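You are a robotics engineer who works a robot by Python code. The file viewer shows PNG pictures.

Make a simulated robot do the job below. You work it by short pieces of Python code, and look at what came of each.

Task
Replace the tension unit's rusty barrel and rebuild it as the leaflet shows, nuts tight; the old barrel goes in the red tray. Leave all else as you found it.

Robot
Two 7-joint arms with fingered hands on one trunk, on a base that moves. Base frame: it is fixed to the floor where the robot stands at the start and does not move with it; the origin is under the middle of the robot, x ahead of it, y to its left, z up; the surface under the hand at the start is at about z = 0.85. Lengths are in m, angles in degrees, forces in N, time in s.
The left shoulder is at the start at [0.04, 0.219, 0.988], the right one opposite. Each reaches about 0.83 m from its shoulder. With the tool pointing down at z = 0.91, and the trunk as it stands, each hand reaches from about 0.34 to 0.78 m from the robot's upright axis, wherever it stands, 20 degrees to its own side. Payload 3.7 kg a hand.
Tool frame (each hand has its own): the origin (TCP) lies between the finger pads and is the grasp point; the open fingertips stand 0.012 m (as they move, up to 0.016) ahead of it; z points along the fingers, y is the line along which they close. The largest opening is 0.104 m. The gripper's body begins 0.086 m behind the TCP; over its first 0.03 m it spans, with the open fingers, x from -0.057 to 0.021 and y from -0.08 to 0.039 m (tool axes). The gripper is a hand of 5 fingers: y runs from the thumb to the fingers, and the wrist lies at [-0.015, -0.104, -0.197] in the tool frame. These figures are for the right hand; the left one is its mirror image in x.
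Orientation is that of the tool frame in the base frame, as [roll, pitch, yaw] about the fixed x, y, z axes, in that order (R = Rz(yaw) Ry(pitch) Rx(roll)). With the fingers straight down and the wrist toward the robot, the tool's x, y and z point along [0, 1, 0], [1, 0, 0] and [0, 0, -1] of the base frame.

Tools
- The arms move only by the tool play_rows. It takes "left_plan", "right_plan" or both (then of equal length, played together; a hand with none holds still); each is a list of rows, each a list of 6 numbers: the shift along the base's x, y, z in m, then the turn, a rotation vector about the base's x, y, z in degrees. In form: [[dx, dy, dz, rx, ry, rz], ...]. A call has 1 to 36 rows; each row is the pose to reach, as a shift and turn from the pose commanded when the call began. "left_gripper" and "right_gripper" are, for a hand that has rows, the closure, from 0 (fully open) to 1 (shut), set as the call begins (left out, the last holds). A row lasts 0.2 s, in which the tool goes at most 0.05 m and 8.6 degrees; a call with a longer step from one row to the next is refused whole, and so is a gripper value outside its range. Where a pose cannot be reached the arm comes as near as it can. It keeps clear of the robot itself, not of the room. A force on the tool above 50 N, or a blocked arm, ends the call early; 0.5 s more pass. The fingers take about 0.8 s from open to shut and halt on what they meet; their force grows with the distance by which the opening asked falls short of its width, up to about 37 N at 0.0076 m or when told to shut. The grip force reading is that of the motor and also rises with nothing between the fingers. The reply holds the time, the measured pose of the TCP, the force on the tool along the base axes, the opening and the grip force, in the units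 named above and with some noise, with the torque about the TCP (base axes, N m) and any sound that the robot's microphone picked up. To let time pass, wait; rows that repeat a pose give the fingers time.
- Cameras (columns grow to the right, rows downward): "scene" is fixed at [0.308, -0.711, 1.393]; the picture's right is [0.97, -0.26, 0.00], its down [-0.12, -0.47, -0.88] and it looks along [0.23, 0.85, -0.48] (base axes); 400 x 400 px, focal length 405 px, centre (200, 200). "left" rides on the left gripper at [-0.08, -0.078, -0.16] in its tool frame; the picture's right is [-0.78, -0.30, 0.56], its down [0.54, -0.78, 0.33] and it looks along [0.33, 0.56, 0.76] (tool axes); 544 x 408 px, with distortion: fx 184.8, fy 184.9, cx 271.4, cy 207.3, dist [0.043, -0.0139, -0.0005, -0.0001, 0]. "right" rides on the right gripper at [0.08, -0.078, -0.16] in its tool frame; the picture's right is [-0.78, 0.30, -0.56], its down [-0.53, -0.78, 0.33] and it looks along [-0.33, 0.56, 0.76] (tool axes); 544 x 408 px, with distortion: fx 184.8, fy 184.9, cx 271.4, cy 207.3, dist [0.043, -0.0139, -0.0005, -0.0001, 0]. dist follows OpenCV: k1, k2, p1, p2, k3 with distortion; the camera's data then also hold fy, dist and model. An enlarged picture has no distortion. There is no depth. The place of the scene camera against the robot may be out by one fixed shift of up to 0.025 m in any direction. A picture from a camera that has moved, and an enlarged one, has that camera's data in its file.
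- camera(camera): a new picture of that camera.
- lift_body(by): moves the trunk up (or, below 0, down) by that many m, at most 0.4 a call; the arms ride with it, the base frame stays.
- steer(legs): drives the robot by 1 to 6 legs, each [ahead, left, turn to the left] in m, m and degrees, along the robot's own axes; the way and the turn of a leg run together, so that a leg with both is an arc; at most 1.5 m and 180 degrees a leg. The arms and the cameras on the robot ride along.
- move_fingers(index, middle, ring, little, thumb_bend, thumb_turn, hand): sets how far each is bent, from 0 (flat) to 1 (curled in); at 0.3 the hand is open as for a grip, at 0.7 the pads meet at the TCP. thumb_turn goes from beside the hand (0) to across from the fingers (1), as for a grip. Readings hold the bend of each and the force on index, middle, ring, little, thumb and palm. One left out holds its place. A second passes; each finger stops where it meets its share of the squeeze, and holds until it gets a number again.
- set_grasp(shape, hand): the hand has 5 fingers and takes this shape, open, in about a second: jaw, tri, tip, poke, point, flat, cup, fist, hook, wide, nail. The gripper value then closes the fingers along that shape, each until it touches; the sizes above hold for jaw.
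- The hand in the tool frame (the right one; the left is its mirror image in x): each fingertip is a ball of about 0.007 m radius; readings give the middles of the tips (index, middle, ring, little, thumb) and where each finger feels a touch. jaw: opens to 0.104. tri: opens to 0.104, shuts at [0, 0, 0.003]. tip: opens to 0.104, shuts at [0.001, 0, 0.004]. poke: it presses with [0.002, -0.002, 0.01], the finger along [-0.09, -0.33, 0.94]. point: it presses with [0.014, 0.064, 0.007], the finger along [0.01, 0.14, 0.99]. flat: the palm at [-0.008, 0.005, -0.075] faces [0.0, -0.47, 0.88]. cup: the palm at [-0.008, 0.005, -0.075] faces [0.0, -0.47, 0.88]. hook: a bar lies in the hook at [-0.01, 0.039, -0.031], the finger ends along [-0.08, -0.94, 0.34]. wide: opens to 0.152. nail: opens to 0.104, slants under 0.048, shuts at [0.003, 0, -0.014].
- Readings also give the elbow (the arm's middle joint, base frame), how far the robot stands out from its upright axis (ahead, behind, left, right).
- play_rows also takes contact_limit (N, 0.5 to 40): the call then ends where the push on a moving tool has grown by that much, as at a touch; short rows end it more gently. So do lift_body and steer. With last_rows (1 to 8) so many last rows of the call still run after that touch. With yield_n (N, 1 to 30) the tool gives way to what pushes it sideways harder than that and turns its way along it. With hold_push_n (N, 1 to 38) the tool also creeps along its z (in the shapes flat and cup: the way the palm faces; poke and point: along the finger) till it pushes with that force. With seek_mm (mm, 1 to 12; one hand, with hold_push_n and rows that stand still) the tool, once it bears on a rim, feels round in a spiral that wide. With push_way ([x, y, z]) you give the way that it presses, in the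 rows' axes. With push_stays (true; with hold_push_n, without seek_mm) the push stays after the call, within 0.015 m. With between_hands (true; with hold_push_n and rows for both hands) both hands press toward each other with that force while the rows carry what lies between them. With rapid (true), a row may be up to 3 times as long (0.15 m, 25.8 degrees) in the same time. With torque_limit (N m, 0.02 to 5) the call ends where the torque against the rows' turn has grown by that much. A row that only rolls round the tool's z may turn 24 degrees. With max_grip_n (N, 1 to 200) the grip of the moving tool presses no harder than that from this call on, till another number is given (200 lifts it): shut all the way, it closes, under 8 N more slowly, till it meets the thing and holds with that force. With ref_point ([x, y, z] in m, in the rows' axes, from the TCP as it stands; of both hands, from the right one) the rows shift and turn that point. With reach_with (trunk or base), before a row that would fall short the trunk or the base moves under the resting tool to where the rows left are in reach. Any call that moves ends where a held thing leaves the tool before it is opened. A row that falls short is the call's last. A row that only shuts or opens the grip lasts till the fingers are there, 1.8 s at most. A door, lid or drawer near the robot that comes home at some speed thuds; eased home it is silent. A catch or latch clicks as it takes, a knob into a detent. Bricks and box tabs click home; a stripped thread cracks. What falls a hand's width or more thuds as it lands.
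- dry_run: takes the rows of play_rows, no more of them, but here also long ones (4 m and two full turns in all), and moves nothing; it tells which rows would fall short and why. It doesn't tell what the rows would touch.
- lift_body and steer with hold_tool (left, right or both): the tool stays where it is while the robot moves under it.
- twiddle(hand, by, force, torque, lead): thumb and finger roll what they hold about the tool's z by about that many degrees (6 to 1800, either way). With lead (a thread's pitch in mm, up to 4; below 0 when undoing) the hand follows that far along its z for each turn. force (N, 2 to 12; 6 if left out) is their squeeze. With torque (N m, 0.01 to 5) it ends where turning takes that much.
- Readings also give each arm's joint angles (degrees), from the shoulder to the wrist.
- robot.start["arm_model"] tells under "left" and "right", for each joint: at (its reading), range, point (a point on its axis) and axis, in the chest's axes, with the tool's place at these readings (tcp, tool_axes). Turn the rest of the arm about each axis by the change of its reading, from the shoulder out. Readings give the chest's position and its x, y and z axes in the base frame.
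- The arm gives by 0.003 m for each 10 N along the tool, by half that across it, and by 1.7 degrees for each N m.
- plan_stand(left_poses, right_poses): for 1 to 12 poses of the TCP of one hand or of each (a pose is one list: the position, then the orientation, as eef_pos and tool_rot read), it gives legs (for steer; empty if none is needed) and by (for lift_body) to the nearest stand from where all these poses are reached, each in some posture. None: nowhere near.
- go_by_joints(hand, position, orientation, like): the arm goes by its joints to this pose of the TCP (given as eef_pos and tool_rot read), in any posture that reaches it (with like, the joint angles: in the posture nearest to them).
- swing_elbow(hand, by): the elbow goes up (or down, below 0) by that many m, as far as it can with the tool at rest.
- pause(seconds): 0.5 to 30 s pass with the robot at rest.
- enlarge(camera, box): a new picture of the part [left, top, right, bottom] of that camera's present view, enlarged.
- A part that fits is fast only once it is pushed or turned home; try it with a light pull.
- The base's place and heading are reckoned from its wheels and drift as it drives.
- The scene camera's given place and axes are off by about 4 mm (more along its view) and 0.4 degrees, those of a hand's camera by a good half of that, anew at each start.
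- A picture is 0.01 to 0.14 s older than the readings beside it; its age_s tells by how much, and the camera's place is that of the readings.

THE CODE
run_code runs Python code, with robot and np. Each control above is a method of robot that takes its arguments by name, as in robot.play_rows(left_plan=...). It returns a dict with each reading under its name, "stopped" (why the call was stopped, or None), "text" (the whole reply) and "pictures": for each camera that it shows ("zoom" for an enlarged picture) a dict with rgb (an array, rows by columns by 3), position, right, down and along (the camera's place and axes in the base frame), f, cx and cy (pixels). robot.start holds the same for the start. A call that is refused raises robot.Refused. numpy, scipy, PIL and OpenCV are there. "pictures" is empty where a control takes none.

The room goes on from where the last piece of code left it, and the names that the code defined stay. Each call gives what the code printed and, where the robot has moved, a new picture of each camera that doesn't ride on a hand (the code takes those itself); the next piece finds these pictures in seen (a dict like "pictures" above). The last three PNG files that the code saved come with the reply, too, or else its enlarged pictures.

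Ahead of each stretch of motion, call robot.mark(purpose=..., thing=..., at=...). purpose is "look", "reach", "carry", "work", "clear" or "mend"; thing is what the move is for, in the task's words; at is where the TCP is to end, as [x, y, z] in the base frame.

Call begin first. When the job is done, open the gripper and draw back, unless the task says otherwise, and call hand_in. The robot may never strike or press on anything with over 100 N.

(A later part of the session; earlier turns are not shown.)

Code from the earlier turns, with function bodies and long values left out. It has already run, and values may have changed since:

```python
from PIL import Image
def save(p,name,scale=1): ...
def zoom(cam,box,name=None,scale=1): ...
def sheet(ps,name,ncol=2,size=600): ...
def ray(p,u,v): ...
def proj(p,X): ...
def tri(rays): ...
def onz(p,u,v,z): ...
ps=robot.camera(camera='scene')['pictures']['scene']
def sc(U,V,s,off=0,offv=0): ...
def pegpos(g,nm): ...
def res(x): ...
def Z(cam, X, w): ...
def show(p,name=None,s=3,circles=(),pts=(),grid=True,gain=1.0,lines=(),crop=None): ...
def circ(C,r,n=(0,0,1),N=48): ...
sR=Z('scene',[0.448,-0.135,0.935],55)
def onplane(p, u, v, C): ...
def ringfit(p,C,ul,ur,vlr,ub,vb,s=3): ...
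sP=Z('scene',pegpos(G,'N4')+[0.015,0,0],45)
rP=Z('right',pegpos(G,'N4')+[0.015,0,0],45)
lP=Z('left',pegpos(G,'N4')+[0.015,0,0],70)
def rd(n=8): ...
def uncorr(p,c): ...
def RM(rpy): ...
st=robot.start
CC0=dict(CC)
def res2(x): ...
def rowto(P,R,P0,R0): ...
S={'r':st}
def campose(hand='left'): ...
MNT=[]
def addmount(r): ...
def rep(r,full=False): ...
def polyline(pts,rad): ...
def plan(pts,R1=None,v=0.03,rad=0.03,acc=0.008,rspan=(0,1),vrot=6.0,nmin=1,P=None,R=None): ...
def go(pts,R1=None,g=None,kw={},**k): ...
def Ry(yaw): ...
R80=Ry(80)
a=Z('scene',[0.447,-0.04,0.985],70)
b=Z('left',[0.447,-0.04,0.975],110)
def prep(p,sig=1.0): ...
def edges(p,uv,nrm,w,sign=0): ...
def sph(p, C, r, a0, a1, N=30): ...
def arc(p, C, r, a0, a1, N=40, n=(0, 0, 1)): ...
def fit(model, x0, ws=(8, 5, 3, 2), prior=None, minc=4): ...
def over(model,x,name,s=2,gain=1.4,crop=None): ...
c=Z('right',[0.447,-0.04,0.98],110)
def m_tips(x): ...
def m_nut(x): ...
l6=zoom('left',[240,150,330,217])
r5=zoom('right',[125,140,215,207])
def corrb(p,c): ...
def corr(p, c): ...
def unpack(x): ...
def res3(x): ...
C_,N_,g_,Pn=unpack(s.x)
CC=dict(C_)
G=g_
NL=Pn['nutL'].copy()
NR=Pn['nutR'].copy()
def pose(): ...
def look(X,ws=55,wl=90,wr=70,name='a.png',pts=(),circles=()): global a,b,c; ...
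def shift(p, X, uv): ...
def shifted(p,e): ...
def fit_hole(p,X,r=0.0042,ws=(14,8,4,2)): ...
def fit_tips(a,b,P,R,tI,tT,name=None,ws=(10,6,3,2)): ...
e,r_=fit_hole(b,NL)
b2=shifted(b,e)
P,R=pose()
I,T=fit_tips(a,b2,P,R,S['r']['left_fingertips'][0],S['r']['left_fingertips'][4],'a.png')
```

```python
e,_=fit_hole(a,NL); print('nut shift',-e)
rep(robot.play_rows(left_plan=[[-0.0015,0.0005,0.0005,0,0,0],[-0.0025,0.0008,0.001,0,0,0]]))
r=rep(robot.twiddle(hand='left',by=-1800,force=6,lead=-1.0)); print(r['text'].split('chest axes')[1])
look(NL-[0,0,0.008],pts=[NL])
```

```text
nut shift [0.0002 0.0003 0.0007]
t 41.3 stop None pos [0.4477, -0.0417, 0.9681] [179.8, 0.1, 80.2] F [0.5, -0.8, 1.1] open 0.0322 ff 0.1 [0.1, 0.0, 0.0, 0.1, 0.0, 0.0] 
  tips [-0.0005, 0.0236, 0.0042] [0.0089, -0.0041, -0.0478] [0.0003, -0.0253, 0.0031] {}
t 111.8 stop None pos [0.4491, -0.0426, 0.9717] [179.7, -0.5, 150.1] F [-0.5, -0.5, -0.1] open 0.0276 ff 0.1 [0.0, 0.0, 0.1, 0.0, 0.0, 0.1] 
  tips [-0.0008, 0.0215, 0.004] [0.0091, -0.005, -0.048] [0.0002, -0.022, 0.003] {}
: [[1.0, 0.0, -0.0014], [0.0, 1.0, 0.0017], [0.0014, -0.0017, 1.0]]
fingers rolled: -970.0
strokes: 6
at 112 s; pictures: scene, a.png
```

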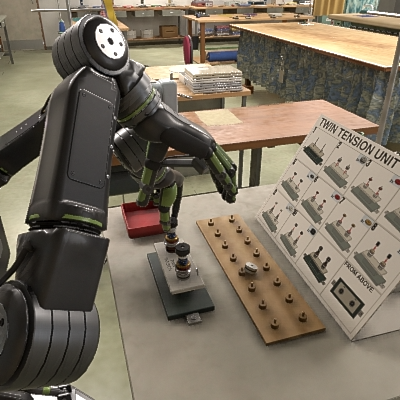

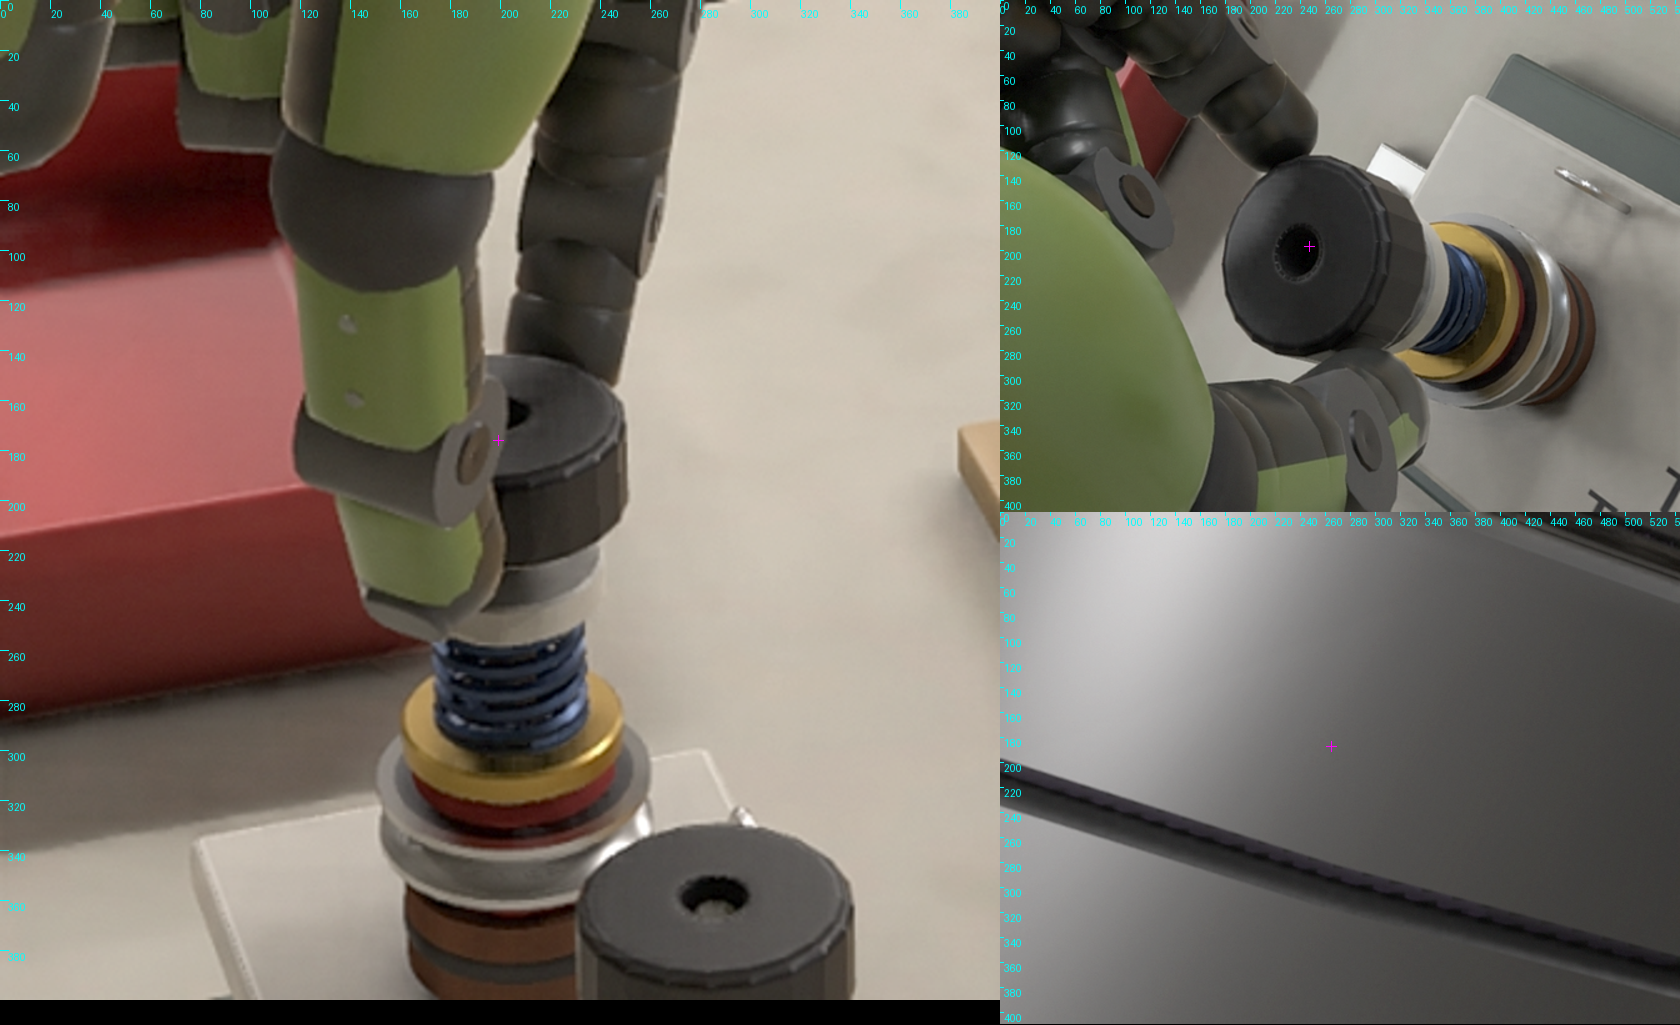

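```python
print(S['r']['text']); print({k:v for k,v in S['r'].items() if k not in st})
save(robot.camera(camera='right')['pictures']['right'],'a.png',1.5)
save(zoom('scene',[60,40,260,280]),'b.png',2.5)
```

```text
time: 111.8
left_eef_pos: [0.4491, -0.0426, 0.9717]
left_tool_rot: [179.7, -0.5, 150.1]
left_force: [-0.5, -0.5, -0.1]
left_mean force: [0.27, 0.08, -0.08]
left_wrist_torque: [-0.01, -0.01, 0.01]
left_opening: 0.0276
left_finger_force: 0.1
left_shape: tip
left_bend: [0.58, 0.94, 0.95, 0.96, 0.6, 1.0]
left_finger forces: [0.0, 0.0, 0.1, 0.0, 0.0, 0.1]
left_fingertips: [[-0.0008, 0.0215, 0.004], [0.0091, -0.005, -0.048], [0.0252, -0.0066, -0.056], [0.0357, -0.0079, -0.062], [0.0002, -0.022, 0.003]]
left_joint angles: [124.8, -8.0, -99.2, 71.4, 99.8, -115.2, 130.2]
left_elbow: [0.2969, 0.1567, 1.1604]
right_eef_pos: [0.4368, -0.2269, 1.1255]
right_tool_rot: [-179.8, -0.1, 90.0]
right_force: [1.1, 0.2, 0.5]
right_mean force: [-0.07, -0.04, 0.05]
right_wrist_torque: [-0.01, -0.01, 0.01]
right_opening: 0.104
right_finger_force: 0.1
right_shape: jaw
right_bend: [0.3, 0.3, 0.3, 0.3, 0.3, 0.97]
right_finger forces: [0.0, 0.0, 0.0, 0.0, 0.0, 0.1]
right_fingertips: [[0.0065, 0.0582, 0.0032], [-0.0106, 0.0595, 0.0038], [-0.0282, 0.0588, 0.0005], [-0.0432, 0.0567, -0.0188], [0.0005, -0.0587, 0.0028]]
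right_joint angles: [117.6, 43.2, -58.7, 94.1, -95.6, 115.2, -132.2]
right_elbow: [0.2472, -0.4211, 1.1131]
trunk travel left (down, up): [-0.225, 0.246]
robot x, y, heading: [-0.0017, -0.0001, -0.1]
stands out: [0.513, 0.427, 0.278, 0.504]
chest position: [0.0015, -0.0017, 0.9881]
chest axes: [[1.0, 0.0, -0.0014], [0.0, 1.0, 0.0017], [0.0014, -0.0017, 1.0]]
fingers rolled: -970.0
strokes: 6
{'left_mean force': [0.27, 0.08, -0.08], 'right_mean force': [-0.07, -0.04, 0.05], 'fingers rolled': -970.0, 'strokes': 6}
at 112 s; pictures: a.png, b.png
```

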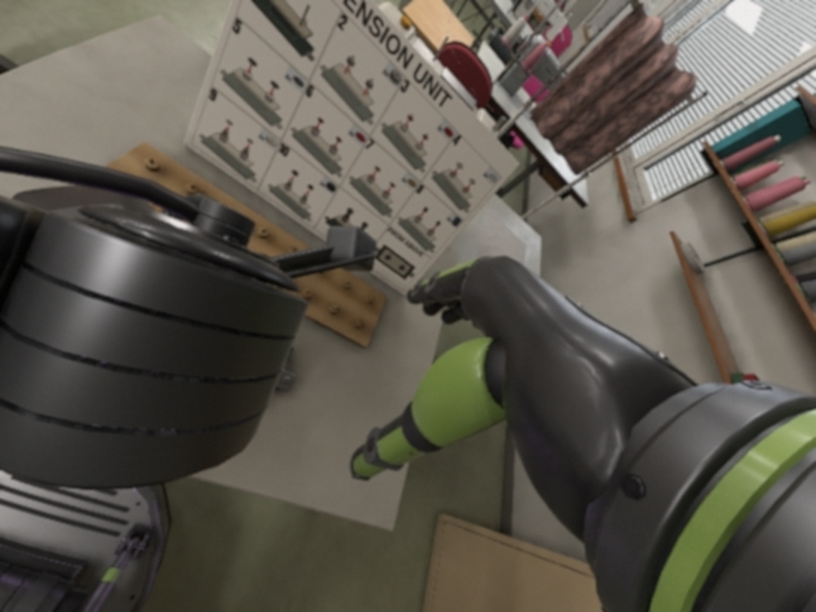

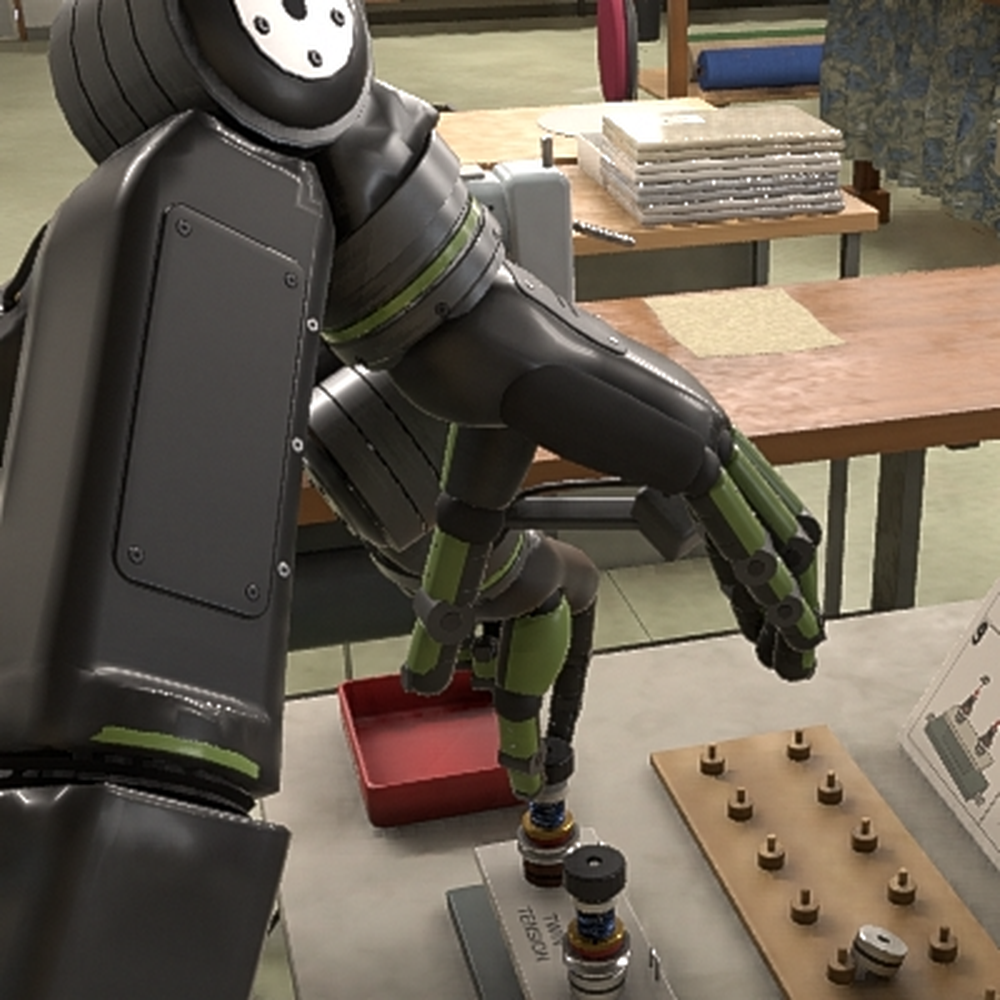

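```python
r=rep(robot.twiddle(hand='left',by=-1800,force=6,lead=-1.0)); print(r['text'].split('chest axes')[1])
look(NL-[0,0,0.004],pts=[NL])
```

```text
t 128.6 stop it has come off its thread and is still held pos [0.447, -0.0432, 0.9763] [179.9, -0.7, 150.5] F [0.1, 0.5, -0.9] open 0.0235 ff 5.4 [6.5, 0.0, 0.0, 0.1, 6.1, 0.0] 
  tips [-0.0001, 0.018, 0.0038] [0.0082, -0.0024, -0.0579] [-0.0001, -0.0189, 0.0023] {'left_touch': [[0.0001, 0.0143, 0.0037], None, None, None, [-0.0007, -0.0133, 0.0034]]}
: [[1.0, 0.0, -0.0015], [0.0, 1.0, 0.0017], [0.0015, -0.0017, 1.0]]
fingers rolled: -180.0
strokes: 2
stopped: it has come off its thread and is still held
at 129 s; pictures: scene, a.png
```

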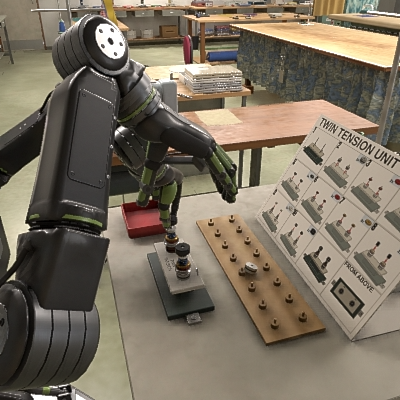

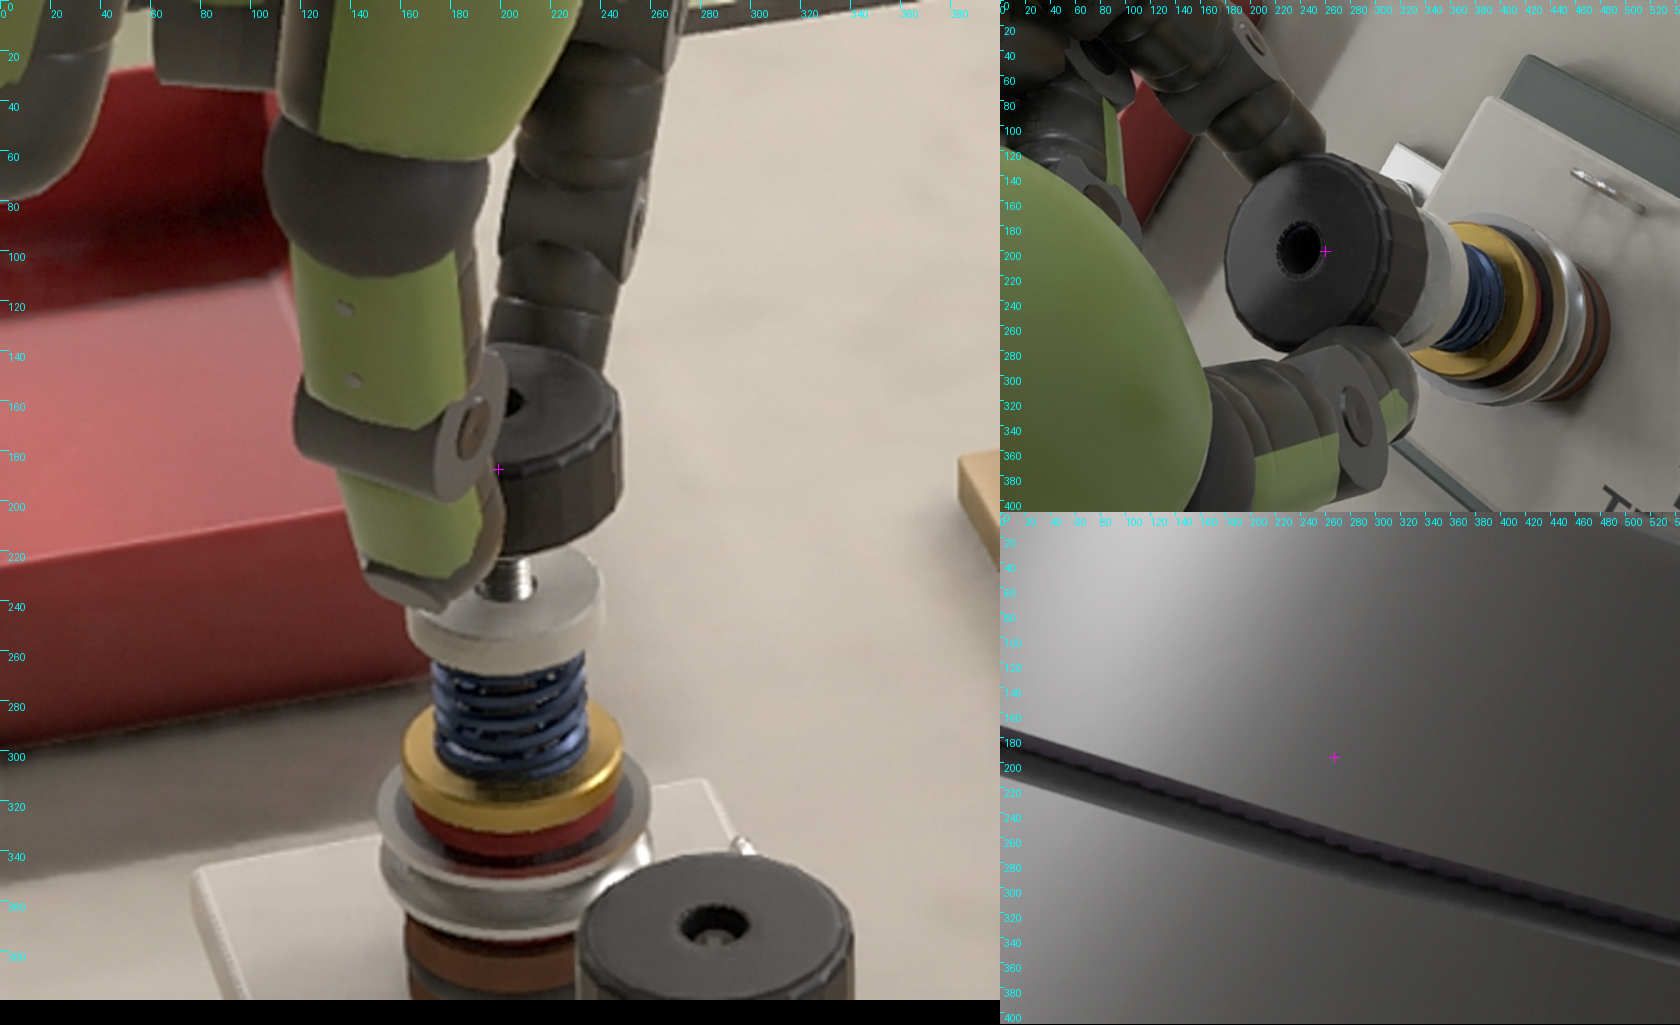

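```python
def recorr(p,cam,pid): 
    q=corr(p,C_[cam]+(N_[pid] if pid else 0)); q.pop('_g',None); return q
vs=[recorr(uncorr(sP,CC0['scene']),'scene',None),recorr(uncorr(rP,CC0['right']),'right','right0'),recorr(uncorr(lP,CC0['left']),'left','left0'),recorr(l6,'left','left1'),recorr(r5,'right','right1')]
B0,e=tri([ray(vs[0],*sc(686,586,3)),ray(vs[1],*sc(430,265,1.5)),ray(vs[2],*sc(1204,281,1.5,816)),ray(vs[3],*sc(1329,189,1.5,816)),ray(vs[4],*sc(578,934,1.5,0,615))]); print(B0,e)
def m_bar(x):
    n=np.array([x[3]*50,x[4]*50,1]); n/=np.linalg.norm(n); out=[]
    for p in vs:
        out+=[(p,arc(p,x[:3],0.0126,100,260,n=n),0),(p,arc(p,x[:3],x[5],0,360,n=n),1),(p,arc(p,x[:3]-n*x[6],0.0127,-10,70,n=n),0)]
    return out
xb=fit(m_bar,np.r_[B0,0.4/50,0.2/50,0.0034,0.012],ws=(8,5,3,2)); nb=np.array([xb[3]*50,xb[4]*50,1]); nb/=np.linalg.norm(nb)
print(xb,nb,np.degrees(np.arccos(nb[2])),np.degrees(np.arctan2(nb[1],nb[0])),fit.rms)
over(lambda x:m_bar(x)[:9],xb,'a.png',1.3)
for k in ['N0','N1','N2','N3','N4','F0','F1','F2','F3','F4']: print(k,pegpos(G,k))
# peg dimensions
C4=pegpos(G,'N3'); p=vs[0]
for nm,aa in dict(bosstop=(89,273,350,180,402),bossbot=(89,271,430,178,492),pinbase=(153,213,350,182,367),pintop=(155,214,265,184,280)).items(): print(nm,ringfit(p,C4,*aa))
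# hook
hk=[onz(recorr(uncorr(sR,CC0['scene']),'scene',None),*sc(*uv,3),0.9005)-NR for uv in((912,836),(946,906))]; print(hk, onplane(recorr(uncorr(sR,CC0['scene']),'scene',None),*sc(930,745,3),NR+(hk[0]+hk[1])/2))
```

```text
[ 0.6036 -0.1052  0.8756] [np.float64(5.342692476873896e-05), np.float64(0.00040370656242521424), np.float64(0.00022765000999551896), np.float64(0.00043062050311665467), np.float64(0.0002173439160140012)]
[ 0.6036 -0.1054  0.8756  0.0088  0.002   0.0035  0.013 ] [0.4024 0.093  0.9107] 24.396405491429615 13.01607377002229 0.31659031047081376
N0 [0.5725 0.0935 0.8765]
N1 [0.5746 0.0435 0.8765]
N2 [ 0.5768 -0.0065  0.8765]
N3 [ 0.5789 -0.0566  0.8765]
N4 [ 0.5811 -0.1066  0.8765]
F0 [0.6276 0.0959 0.8765]
F1 [0.6297 0.0459 0.8765]
F2 [ 0.6319 -0.0042  0.8765]
F3 [ 0.634  -0.0542  0.8765]
F4 [ 0.6362 -0.1043  0.8765]
bosstop (np.float64(0.007458880068734396), array([ 0.5792, -0.0567,  0.8678]), np.float64(0.8681958446293001))
bossbot (np.float64(0.007410109225446065), array([ 0.5794, -0.0568,  0.8597]), np.float64(0.8590949626771446))
pinbase (np.float64(0.0024321294481839664), array([ 0.5793, -0.0567,  0.8678]), np.float64(0.8679447641691018))
pintop (np.float64(0.002380544055010289), array([ 0.5791, -0.0567,  0.8764]), np.float64(0.8766113702066889))
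[array([ 0.0268,  0.0057, -0.069 ]), array([ 0.0273, -0.0043, -0.069 ])] [ 0.4788 -0.1312  0.9145]
at 129 s; pictures: a.png
```

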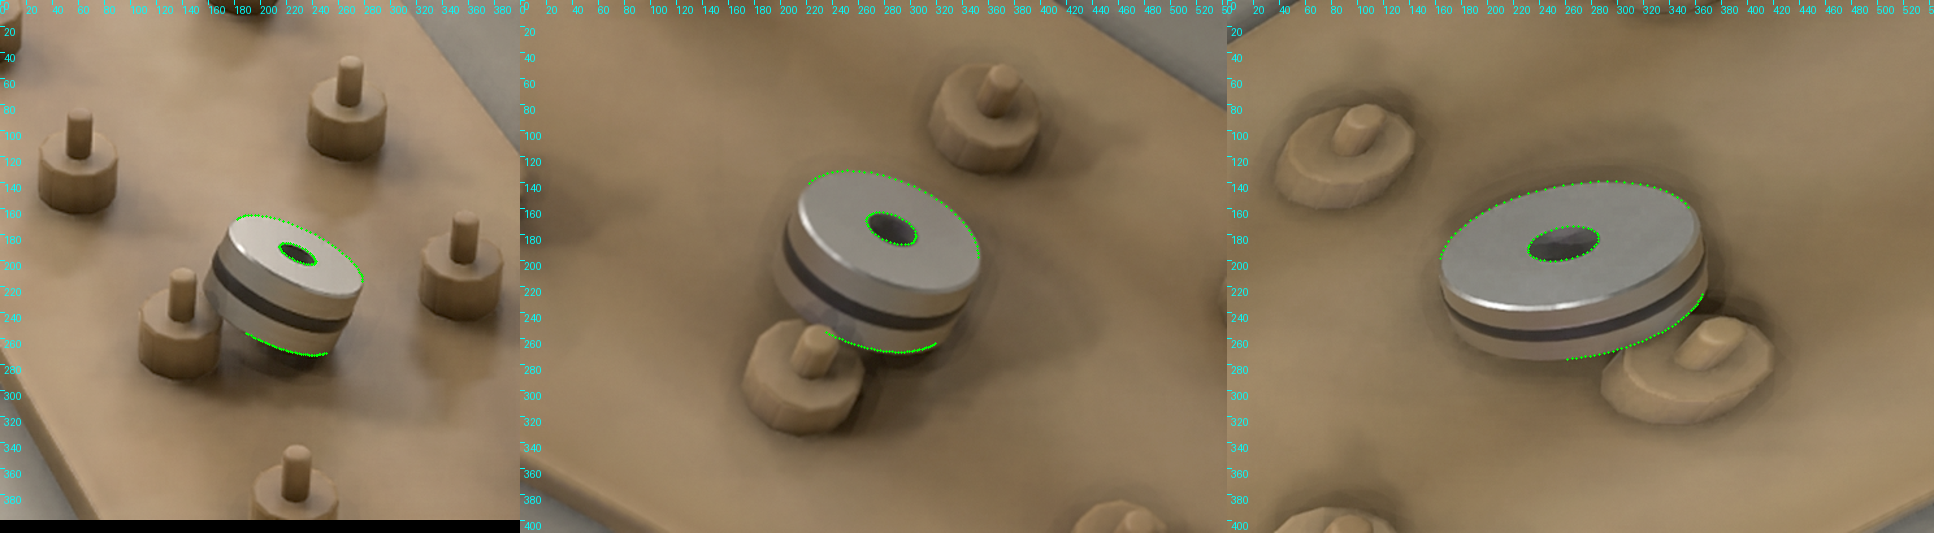

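```python
print('leaflet foot',onz(corr(ps,CC['scene']),255,218,0.85),onz(corr(ps,CC['scene']),352,341,0.85))
PEG={k+str(i):pegpos(G,k+str(i)) for k in 'NF' for i in range(8)}
LOG=[]
def log(tag): LOG.append((tag,S['r'],campose()))
log('nut off')
P,R=pose(); F=PEG['F0']
robot.mark(purpose='carry',thing='nut',at=[float(F[0]),float(F[1]),0.881])
r=go([[P[0],P[1],0.999],[F[0]-0.01,F[1]-0.007,0.96],[F[0],F[1],0.925],[F[0],F[1],0.899]],R80,v=0.028,rad=[(0.013,0.03),(0.05,0.02),(0.02,0.015)],rspan=(0.1,0.85))
log('nut over F0')
def look(X,ws=55,wl=90,name='a.png',pts=(),circles=()):
    global a,b
    a=Z('scene',X,ws); b=Z('left',X,wl)
    ims=[Image.fromarray(show(q,None,s,gain=1.35,pts=pts,circles=circles)) for q,s in((a,2),(b,1.95))]
    Sx=Image.new('RGB',(800+1060,800)); Sx.paste(ims[0],(0,0)); Sx.paste(ims[1],(800,0)); Sx.save(name)
look(F+[0,0,0.012],45,110,pts=list(PEG.values()))
```

```text
leaflet foot [0.6969 0.1084 0.85  ] [ 0.7072 -0.3152  0.85  ]
t 133.6 stop None pos [0.6279, 0.0969, 0.9004] [-180.0, 0.2, 80.2] F [-0.1, 0.1, -0.7] open 0.0225 ff 37.2 [29.3, 0.1, 0.0, 0.0, 29.3, 0.0] 
  tips [0.001, 0.0216, 0.0031] [0.0082, -0.0023, -0.0589] [0.0008, -0.0118, 0.0012] {'left_touch': [[0.0007, 0.019, 0.0037], None, None, None, [0.0001, -0.0083, 0.0015]]}
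at 134 s; pictures: scene, a.png
```

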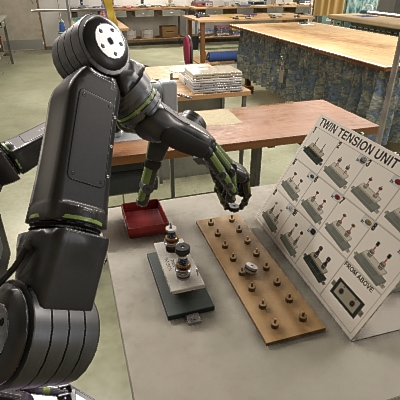

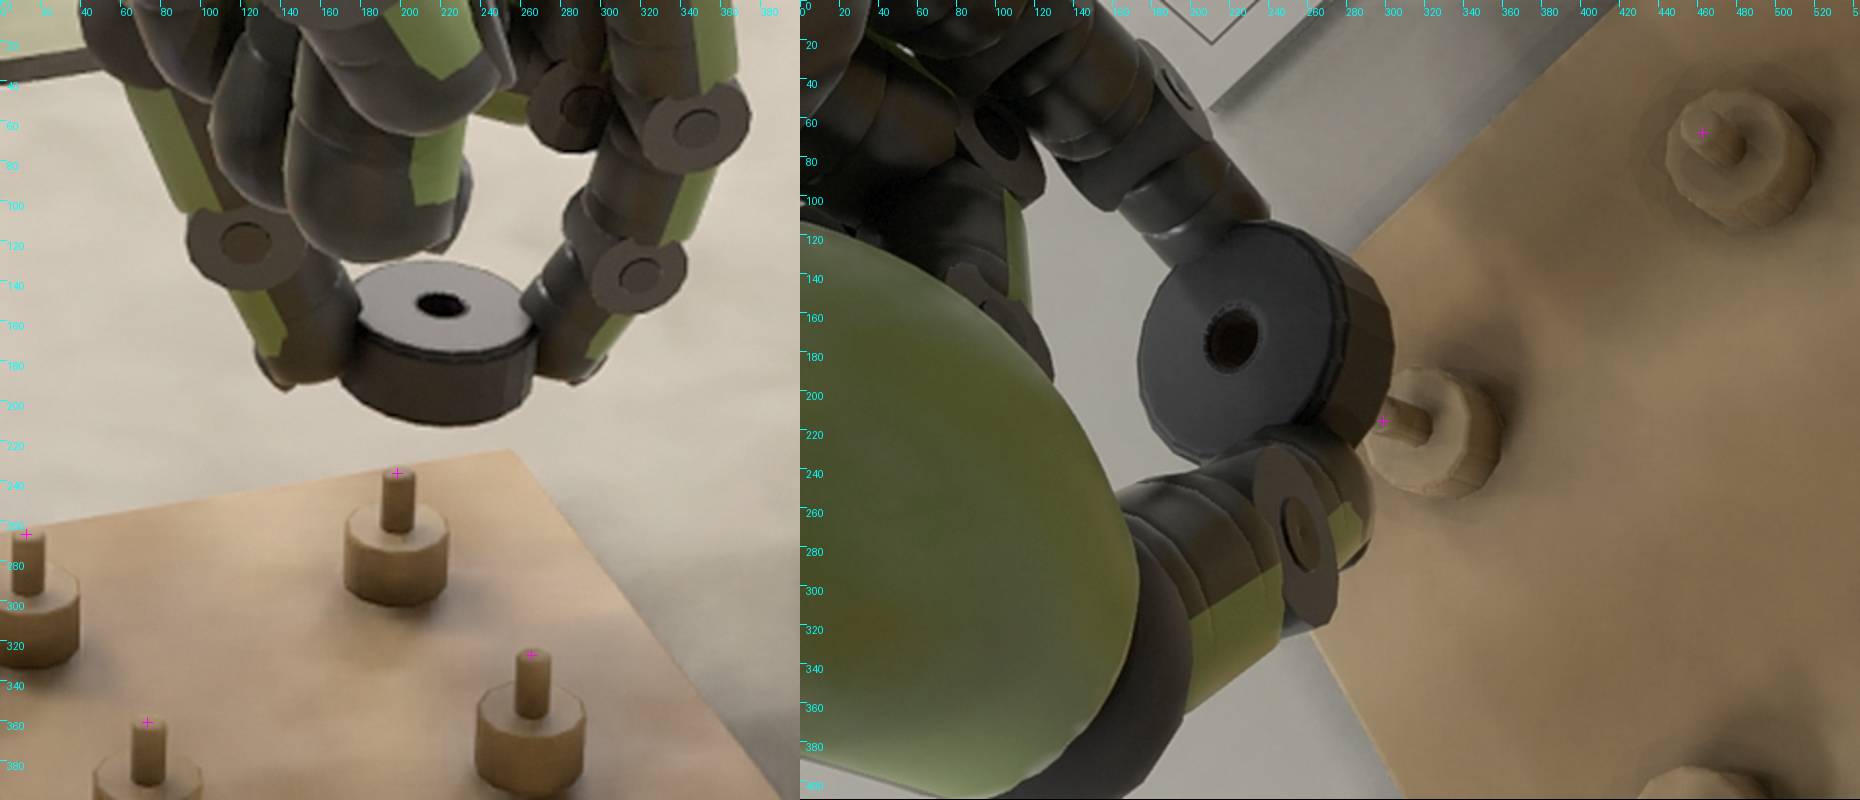

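```python
def vline(p,C,r,z0,z1,side,N=8):
    d=C-p['position']; d[2]=0; d/=np.linalg.norm(d); e=np.array([d[1],-d[0],0])*side
    P=np.array([np.r_[C[:2],z]+e*r for z in np.linspace(z0,z1,N)]); return P,np.tile(e,(N,1))
def pegmodel(p,C,pin=True):
    T=C-[0,0,0.0085]; Bt=C-[0,0,0.0177]
    out=[(p,arc(p,T,0.0074,-140,140,N=30),0),(p,arc(p,Bt,0.0074,-80,80,N=16),0)]
    if pin: out+=[(p,arc(p,T,0.00243,-80,80,N=10),0),(p,vline(p,C,0.00243,T[2]+0.001,C[2]-0.001,1),0),(p,vline(p,C,0.00243,T[2]+0.001,C[2]-0.001,-1),0)]
    return out
def reg(p,mf,name=None,ws=(10,6,3,2)):
    # mf(p,offset)->model; returns picture with its camera shifted
    m=lambda x: mf(p,x[:3])
    x=fit(m,np.zeros(3),ws=ws,prior=[.001]*3,minc=1.5)
    if name: over(m,x,name,2)
    return shifted(p,-x),-x
def regpegs(p,names,name=None): return reg(p,lambda q,o:sum([pegmodel(q,PEG[n]+o) for n in names],[]),name)
def nrm(x): n=np.array([x[0]*50,x[1]*50,1.]); return n/np.linalg.norm(n)
b2,e=regpegs(b,['F0','F1'],'b.png'); print('left shift',e,fit.rms)
a2,e=regpegs(a,['F0','F1','N1']); print('scene shift',e,fit.rms)
X0,e=tri([ray(a2,221,152.5),ray(b2,221.5,174)]); print(X0,e)
def m_nut(x):
    n=nrm(x[3:5]); C=x[:3]
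    return [(a2,arc(a2,C,0.0033,0,360,n=n),1),(b2,arc(b2,C,0.0035,0,360,n=n),1),(a2,arc(a2,C-n*0.0105,0.0139,-80,80,n=n),1),(a2,arc(a2,C-n*0.0005,0.0136,120,175,n=n),1),(b2,arc(b2,C-n*0.0006,0.0138,170,250,n=n),1),(b2,arc(b2,C-n*0.0105,0.0139,-10,60,n=n),1),(b2,arc(b2,C,0.013,-60,60,n=n),0),(a2,arc(a2,C,0.013,-70,70,n=n),-1)]
xn=fit(m_nut,np.r_[X0,0,0]); n=nrm(xn[3:5]); print(xn[:3],n,fit.rms,'bottom',xn[:3]-0.015*n,'peg',F); over(m_nut,xn,'a.png',1.8)
```

```text
left shift [-0.0006  0.0002 -0.0004] 0.3258811441712479
scene shift [-0.0002  0.0002 -0.0002] 0.25225470691634894
[0.6334 0.0974 0.9019] [np.float64(0.000187142465519405), np.float64(0.00018714246551950777)]
[0.6331 0.0971 0.9023] [0.0656 0.0009 0.9978] 0.45215967964366754 bottom [0.6321 0.0971 0.8873] peg [0.6276 0.0959 0.8765]
at 134 s; pictures: b.png, a.png
```

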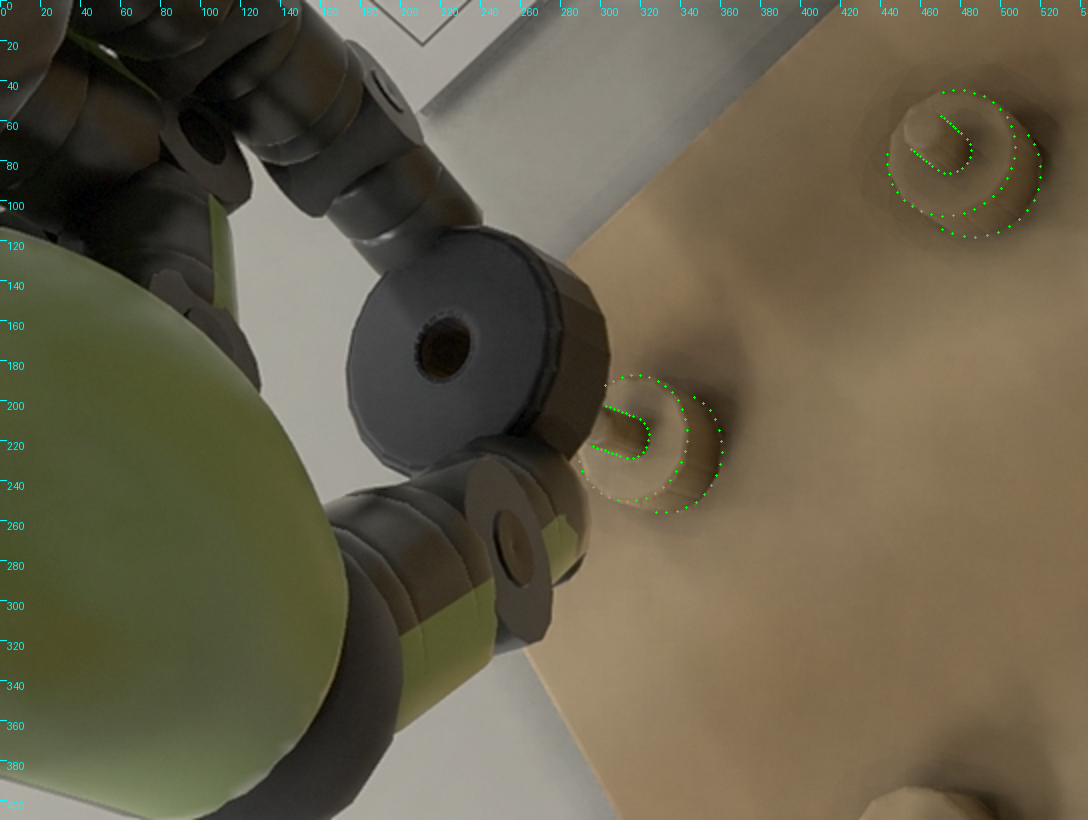

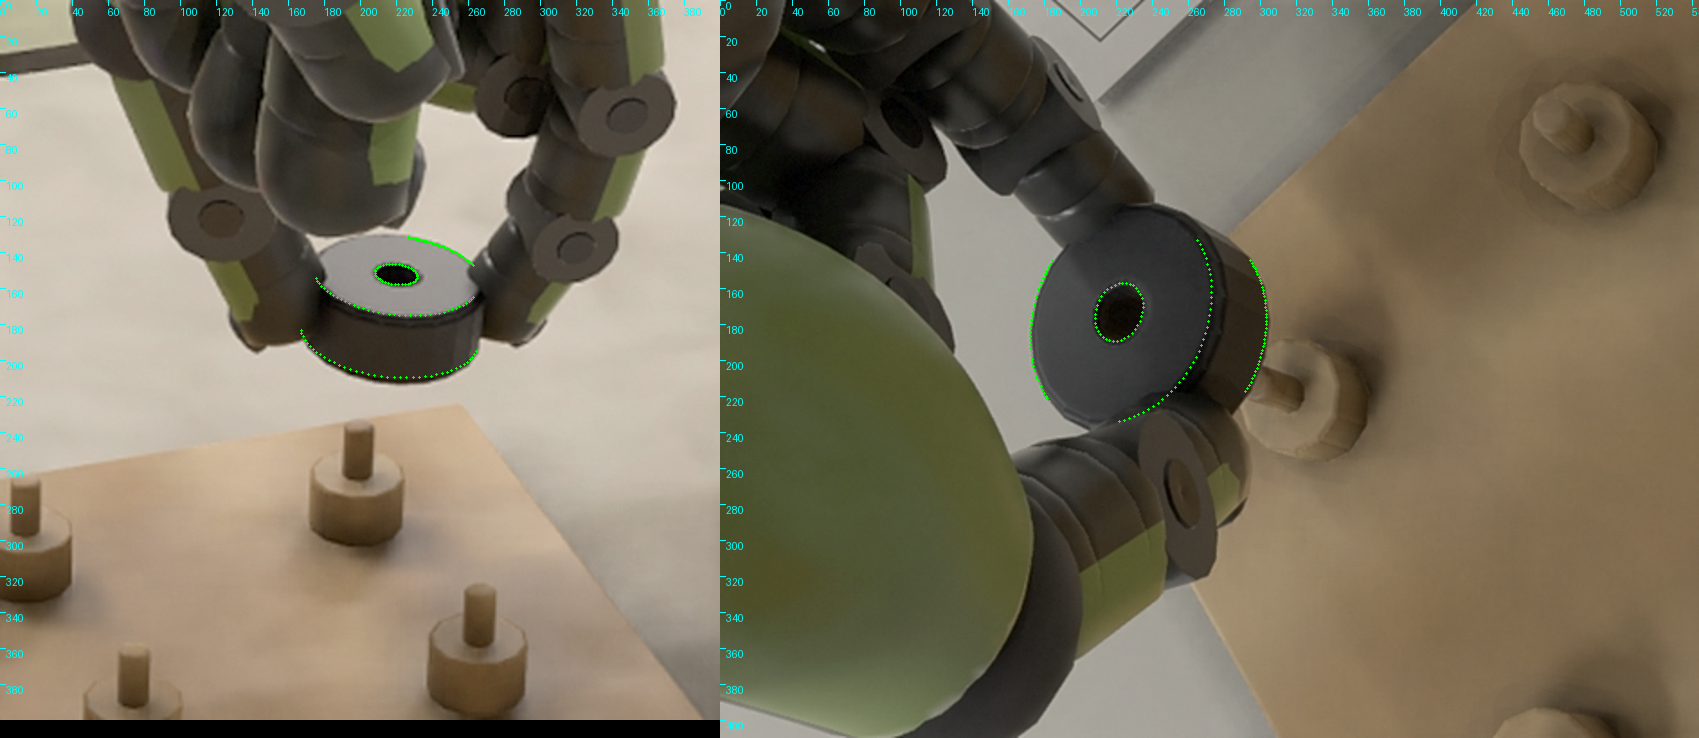

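```python
def align(ref,target,n=None,rows=3,kw={},g=None,hold=0):
    # take the point ref (riding with the tool) to target, and level the axis n on the way
    P,R=pose(); rv=np.zeros(3)
    if n is not None:
        ax=np.cross(n,[0,0,1]); rv=np.degrees(ax/np.linalg.norm(ax)*np.arcsin(np.linalg.norm(ax)))
    d=np.array(target)-ref; t=np.arange(1,rows+1)/rows; f=3*t**2-2*t**3; f=np.r_[f,[1]*hold]
    a_=dict(left_plan=[list(map(float,np.r_[d*k,rv*k])) for k in f],ref_point=list(map(float,ref-P)),**kw)
    if g is not None: a_['left_gripper']=float(g)
    return rep(robot.play_rows(**a_))
bot=xn[:3]-0.015*n
r=align(bot,F+[0,0,0.002],n,rows=4); log('nut aligned')
look(F+[0,0,0.008],45,110)
b2,e=regpegs(b,['F1'],'b.png'); print('left shift',e,fit.rms); a2=shifted(a,np.array([-0.0002,0.0002,-0.0002]))
xn=fit(m_nut,np.r_[F+[0,0,0.017],0,0]); n=nrm(xn[3:5]); print(xn[:3],n,fit.rms,'bottom',xn[:3]-0.015*n,'peg',F); over(m_nut,xn,'a.png',1.8)
show(Z('scene',NL-[0,0,0.03],45),'b.png',2.5,gain=1.3);
```

```text
t 134.7 stop None pos [0.623, 0.0952, 0.8899] [176.2, -0.4, 80.1] F [-0.4, -0.1, -0.6] open 0.0225 ff 37.0 [29.4, 0.0, 0.0, 0.1, 29.4, 0.0] 
  tips [0.001, 0.0216, 0.0031] [0.0082, -0.0023, -0.0589] [0.0005, -0.0116, 0.0011] {'left_touch': [[0.0005, 0.0188, 0.0029], None, None, None, [0.0007, -0.0082, 0.0021]]}
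left shift [-0.0022  0.      0.0039] 0.45024952710635446
[0.6287 0.0962 0.892 ] [-0.0017 -0.0101  0.9999] 0.48481374005588634 bottom [0.6287 0.0964 0.877 ] peg [0.6276 0.0959 0.8765]
at 135 s; pictures: scene, a.png, b.png
```

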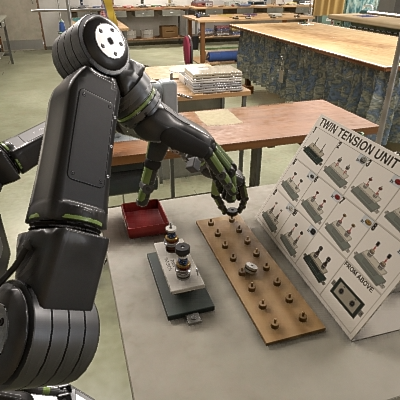

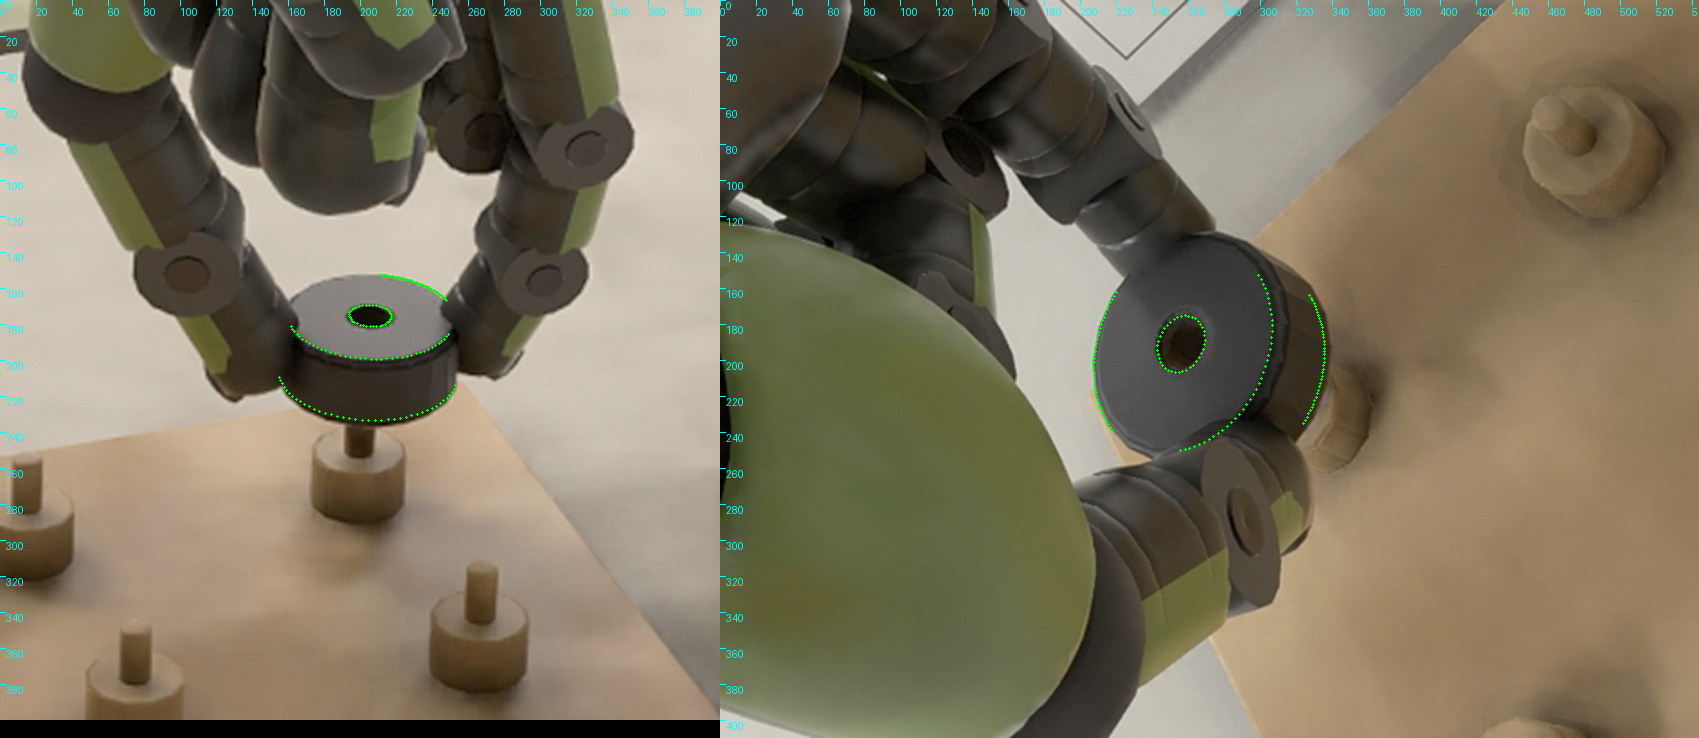

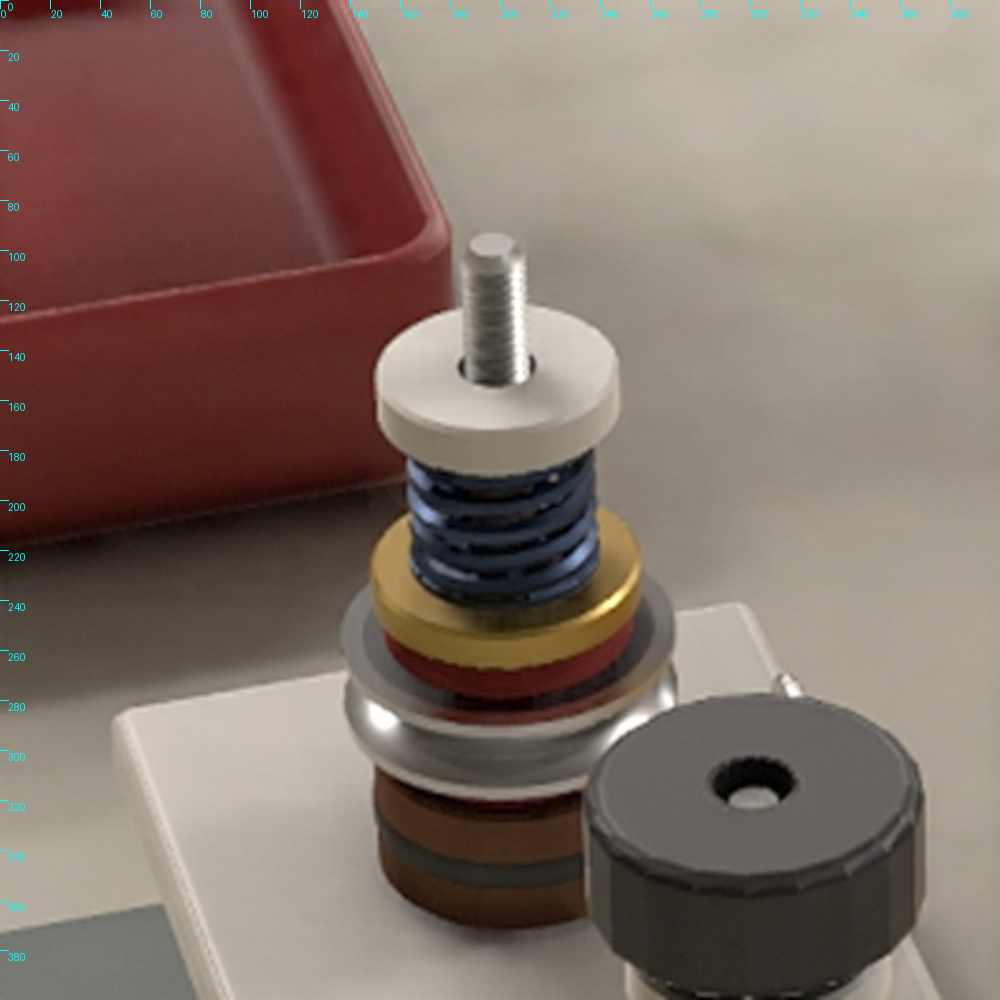

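```python
def reg(p,mf,name=None,ws=(10,6,3,2),at=None):
    d=at-p['position']; d/=np.linalg.norm(d); e1=np.cross(d,[0,0,1]); e1/=np.linalg.norm(e1); e2=np.cross(d,e1)
    m=lambda x: mf(p,x[0]*e1+x[1]*e2)
    x=fit(m,np.zeros(2),ws=ws,prior=[.002]*2,minc=1.5)
    if name: over(m,x,name,2)
    o=x[0]*e1+x[1]*e2
    return shifted(p,-o),-o
def regpegs(p,names,name=None): return reg(p,lambda q,o:sum([pegmodel(q,PEG[n]+o) for n in names],[]),name,at=np.mean([PEG[n] for n in names],0))
print(LOG[-1][2][0],campose()[0])
look(F+[0,0,0.008],45,110)
b2,e=regpegs(b,['F1'],'b.png'); print('left shift',e,fit.rms); a2=shifted(a,np.array([-0.0002,0.0002,-0.0002]))
xn=fit(m_nut,np.r_[F+[0,0,0.016],0,0]); n=nrm(xn[3:5]); print(xn[:3],n,fit.rms,'bottom',xn[:3]-0.015*n,'peg',F)
for tag,r,(c_,Rc) in LOG:
    R=RM(r['left_tool_rot']); print(tag,R.T@(c_-np.array(r['left_eef_pos'])))
```

```text
[0.522  0.0283 1.0429] [0.522  0.0283 1.0429]
left shift [0.0001 0.0004 0.0001] 0.5457543208829485
[0.6279 0.0944 0.893 ] [-0.0021  0.0128  0.9999] 0.4816989831374061 bottom [0.6279 0.0942 0.878 ] peg [0.6276 0.0959 0.8765]
nut off [-0.0823 -0.0786 -0.1605]
nut over F0 [-0.0814 -0.078  -0.1593]
nut aligned [-0.0822 -0.0776 -0.1591]
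at 135 s; pictures: a.png, b.png
```

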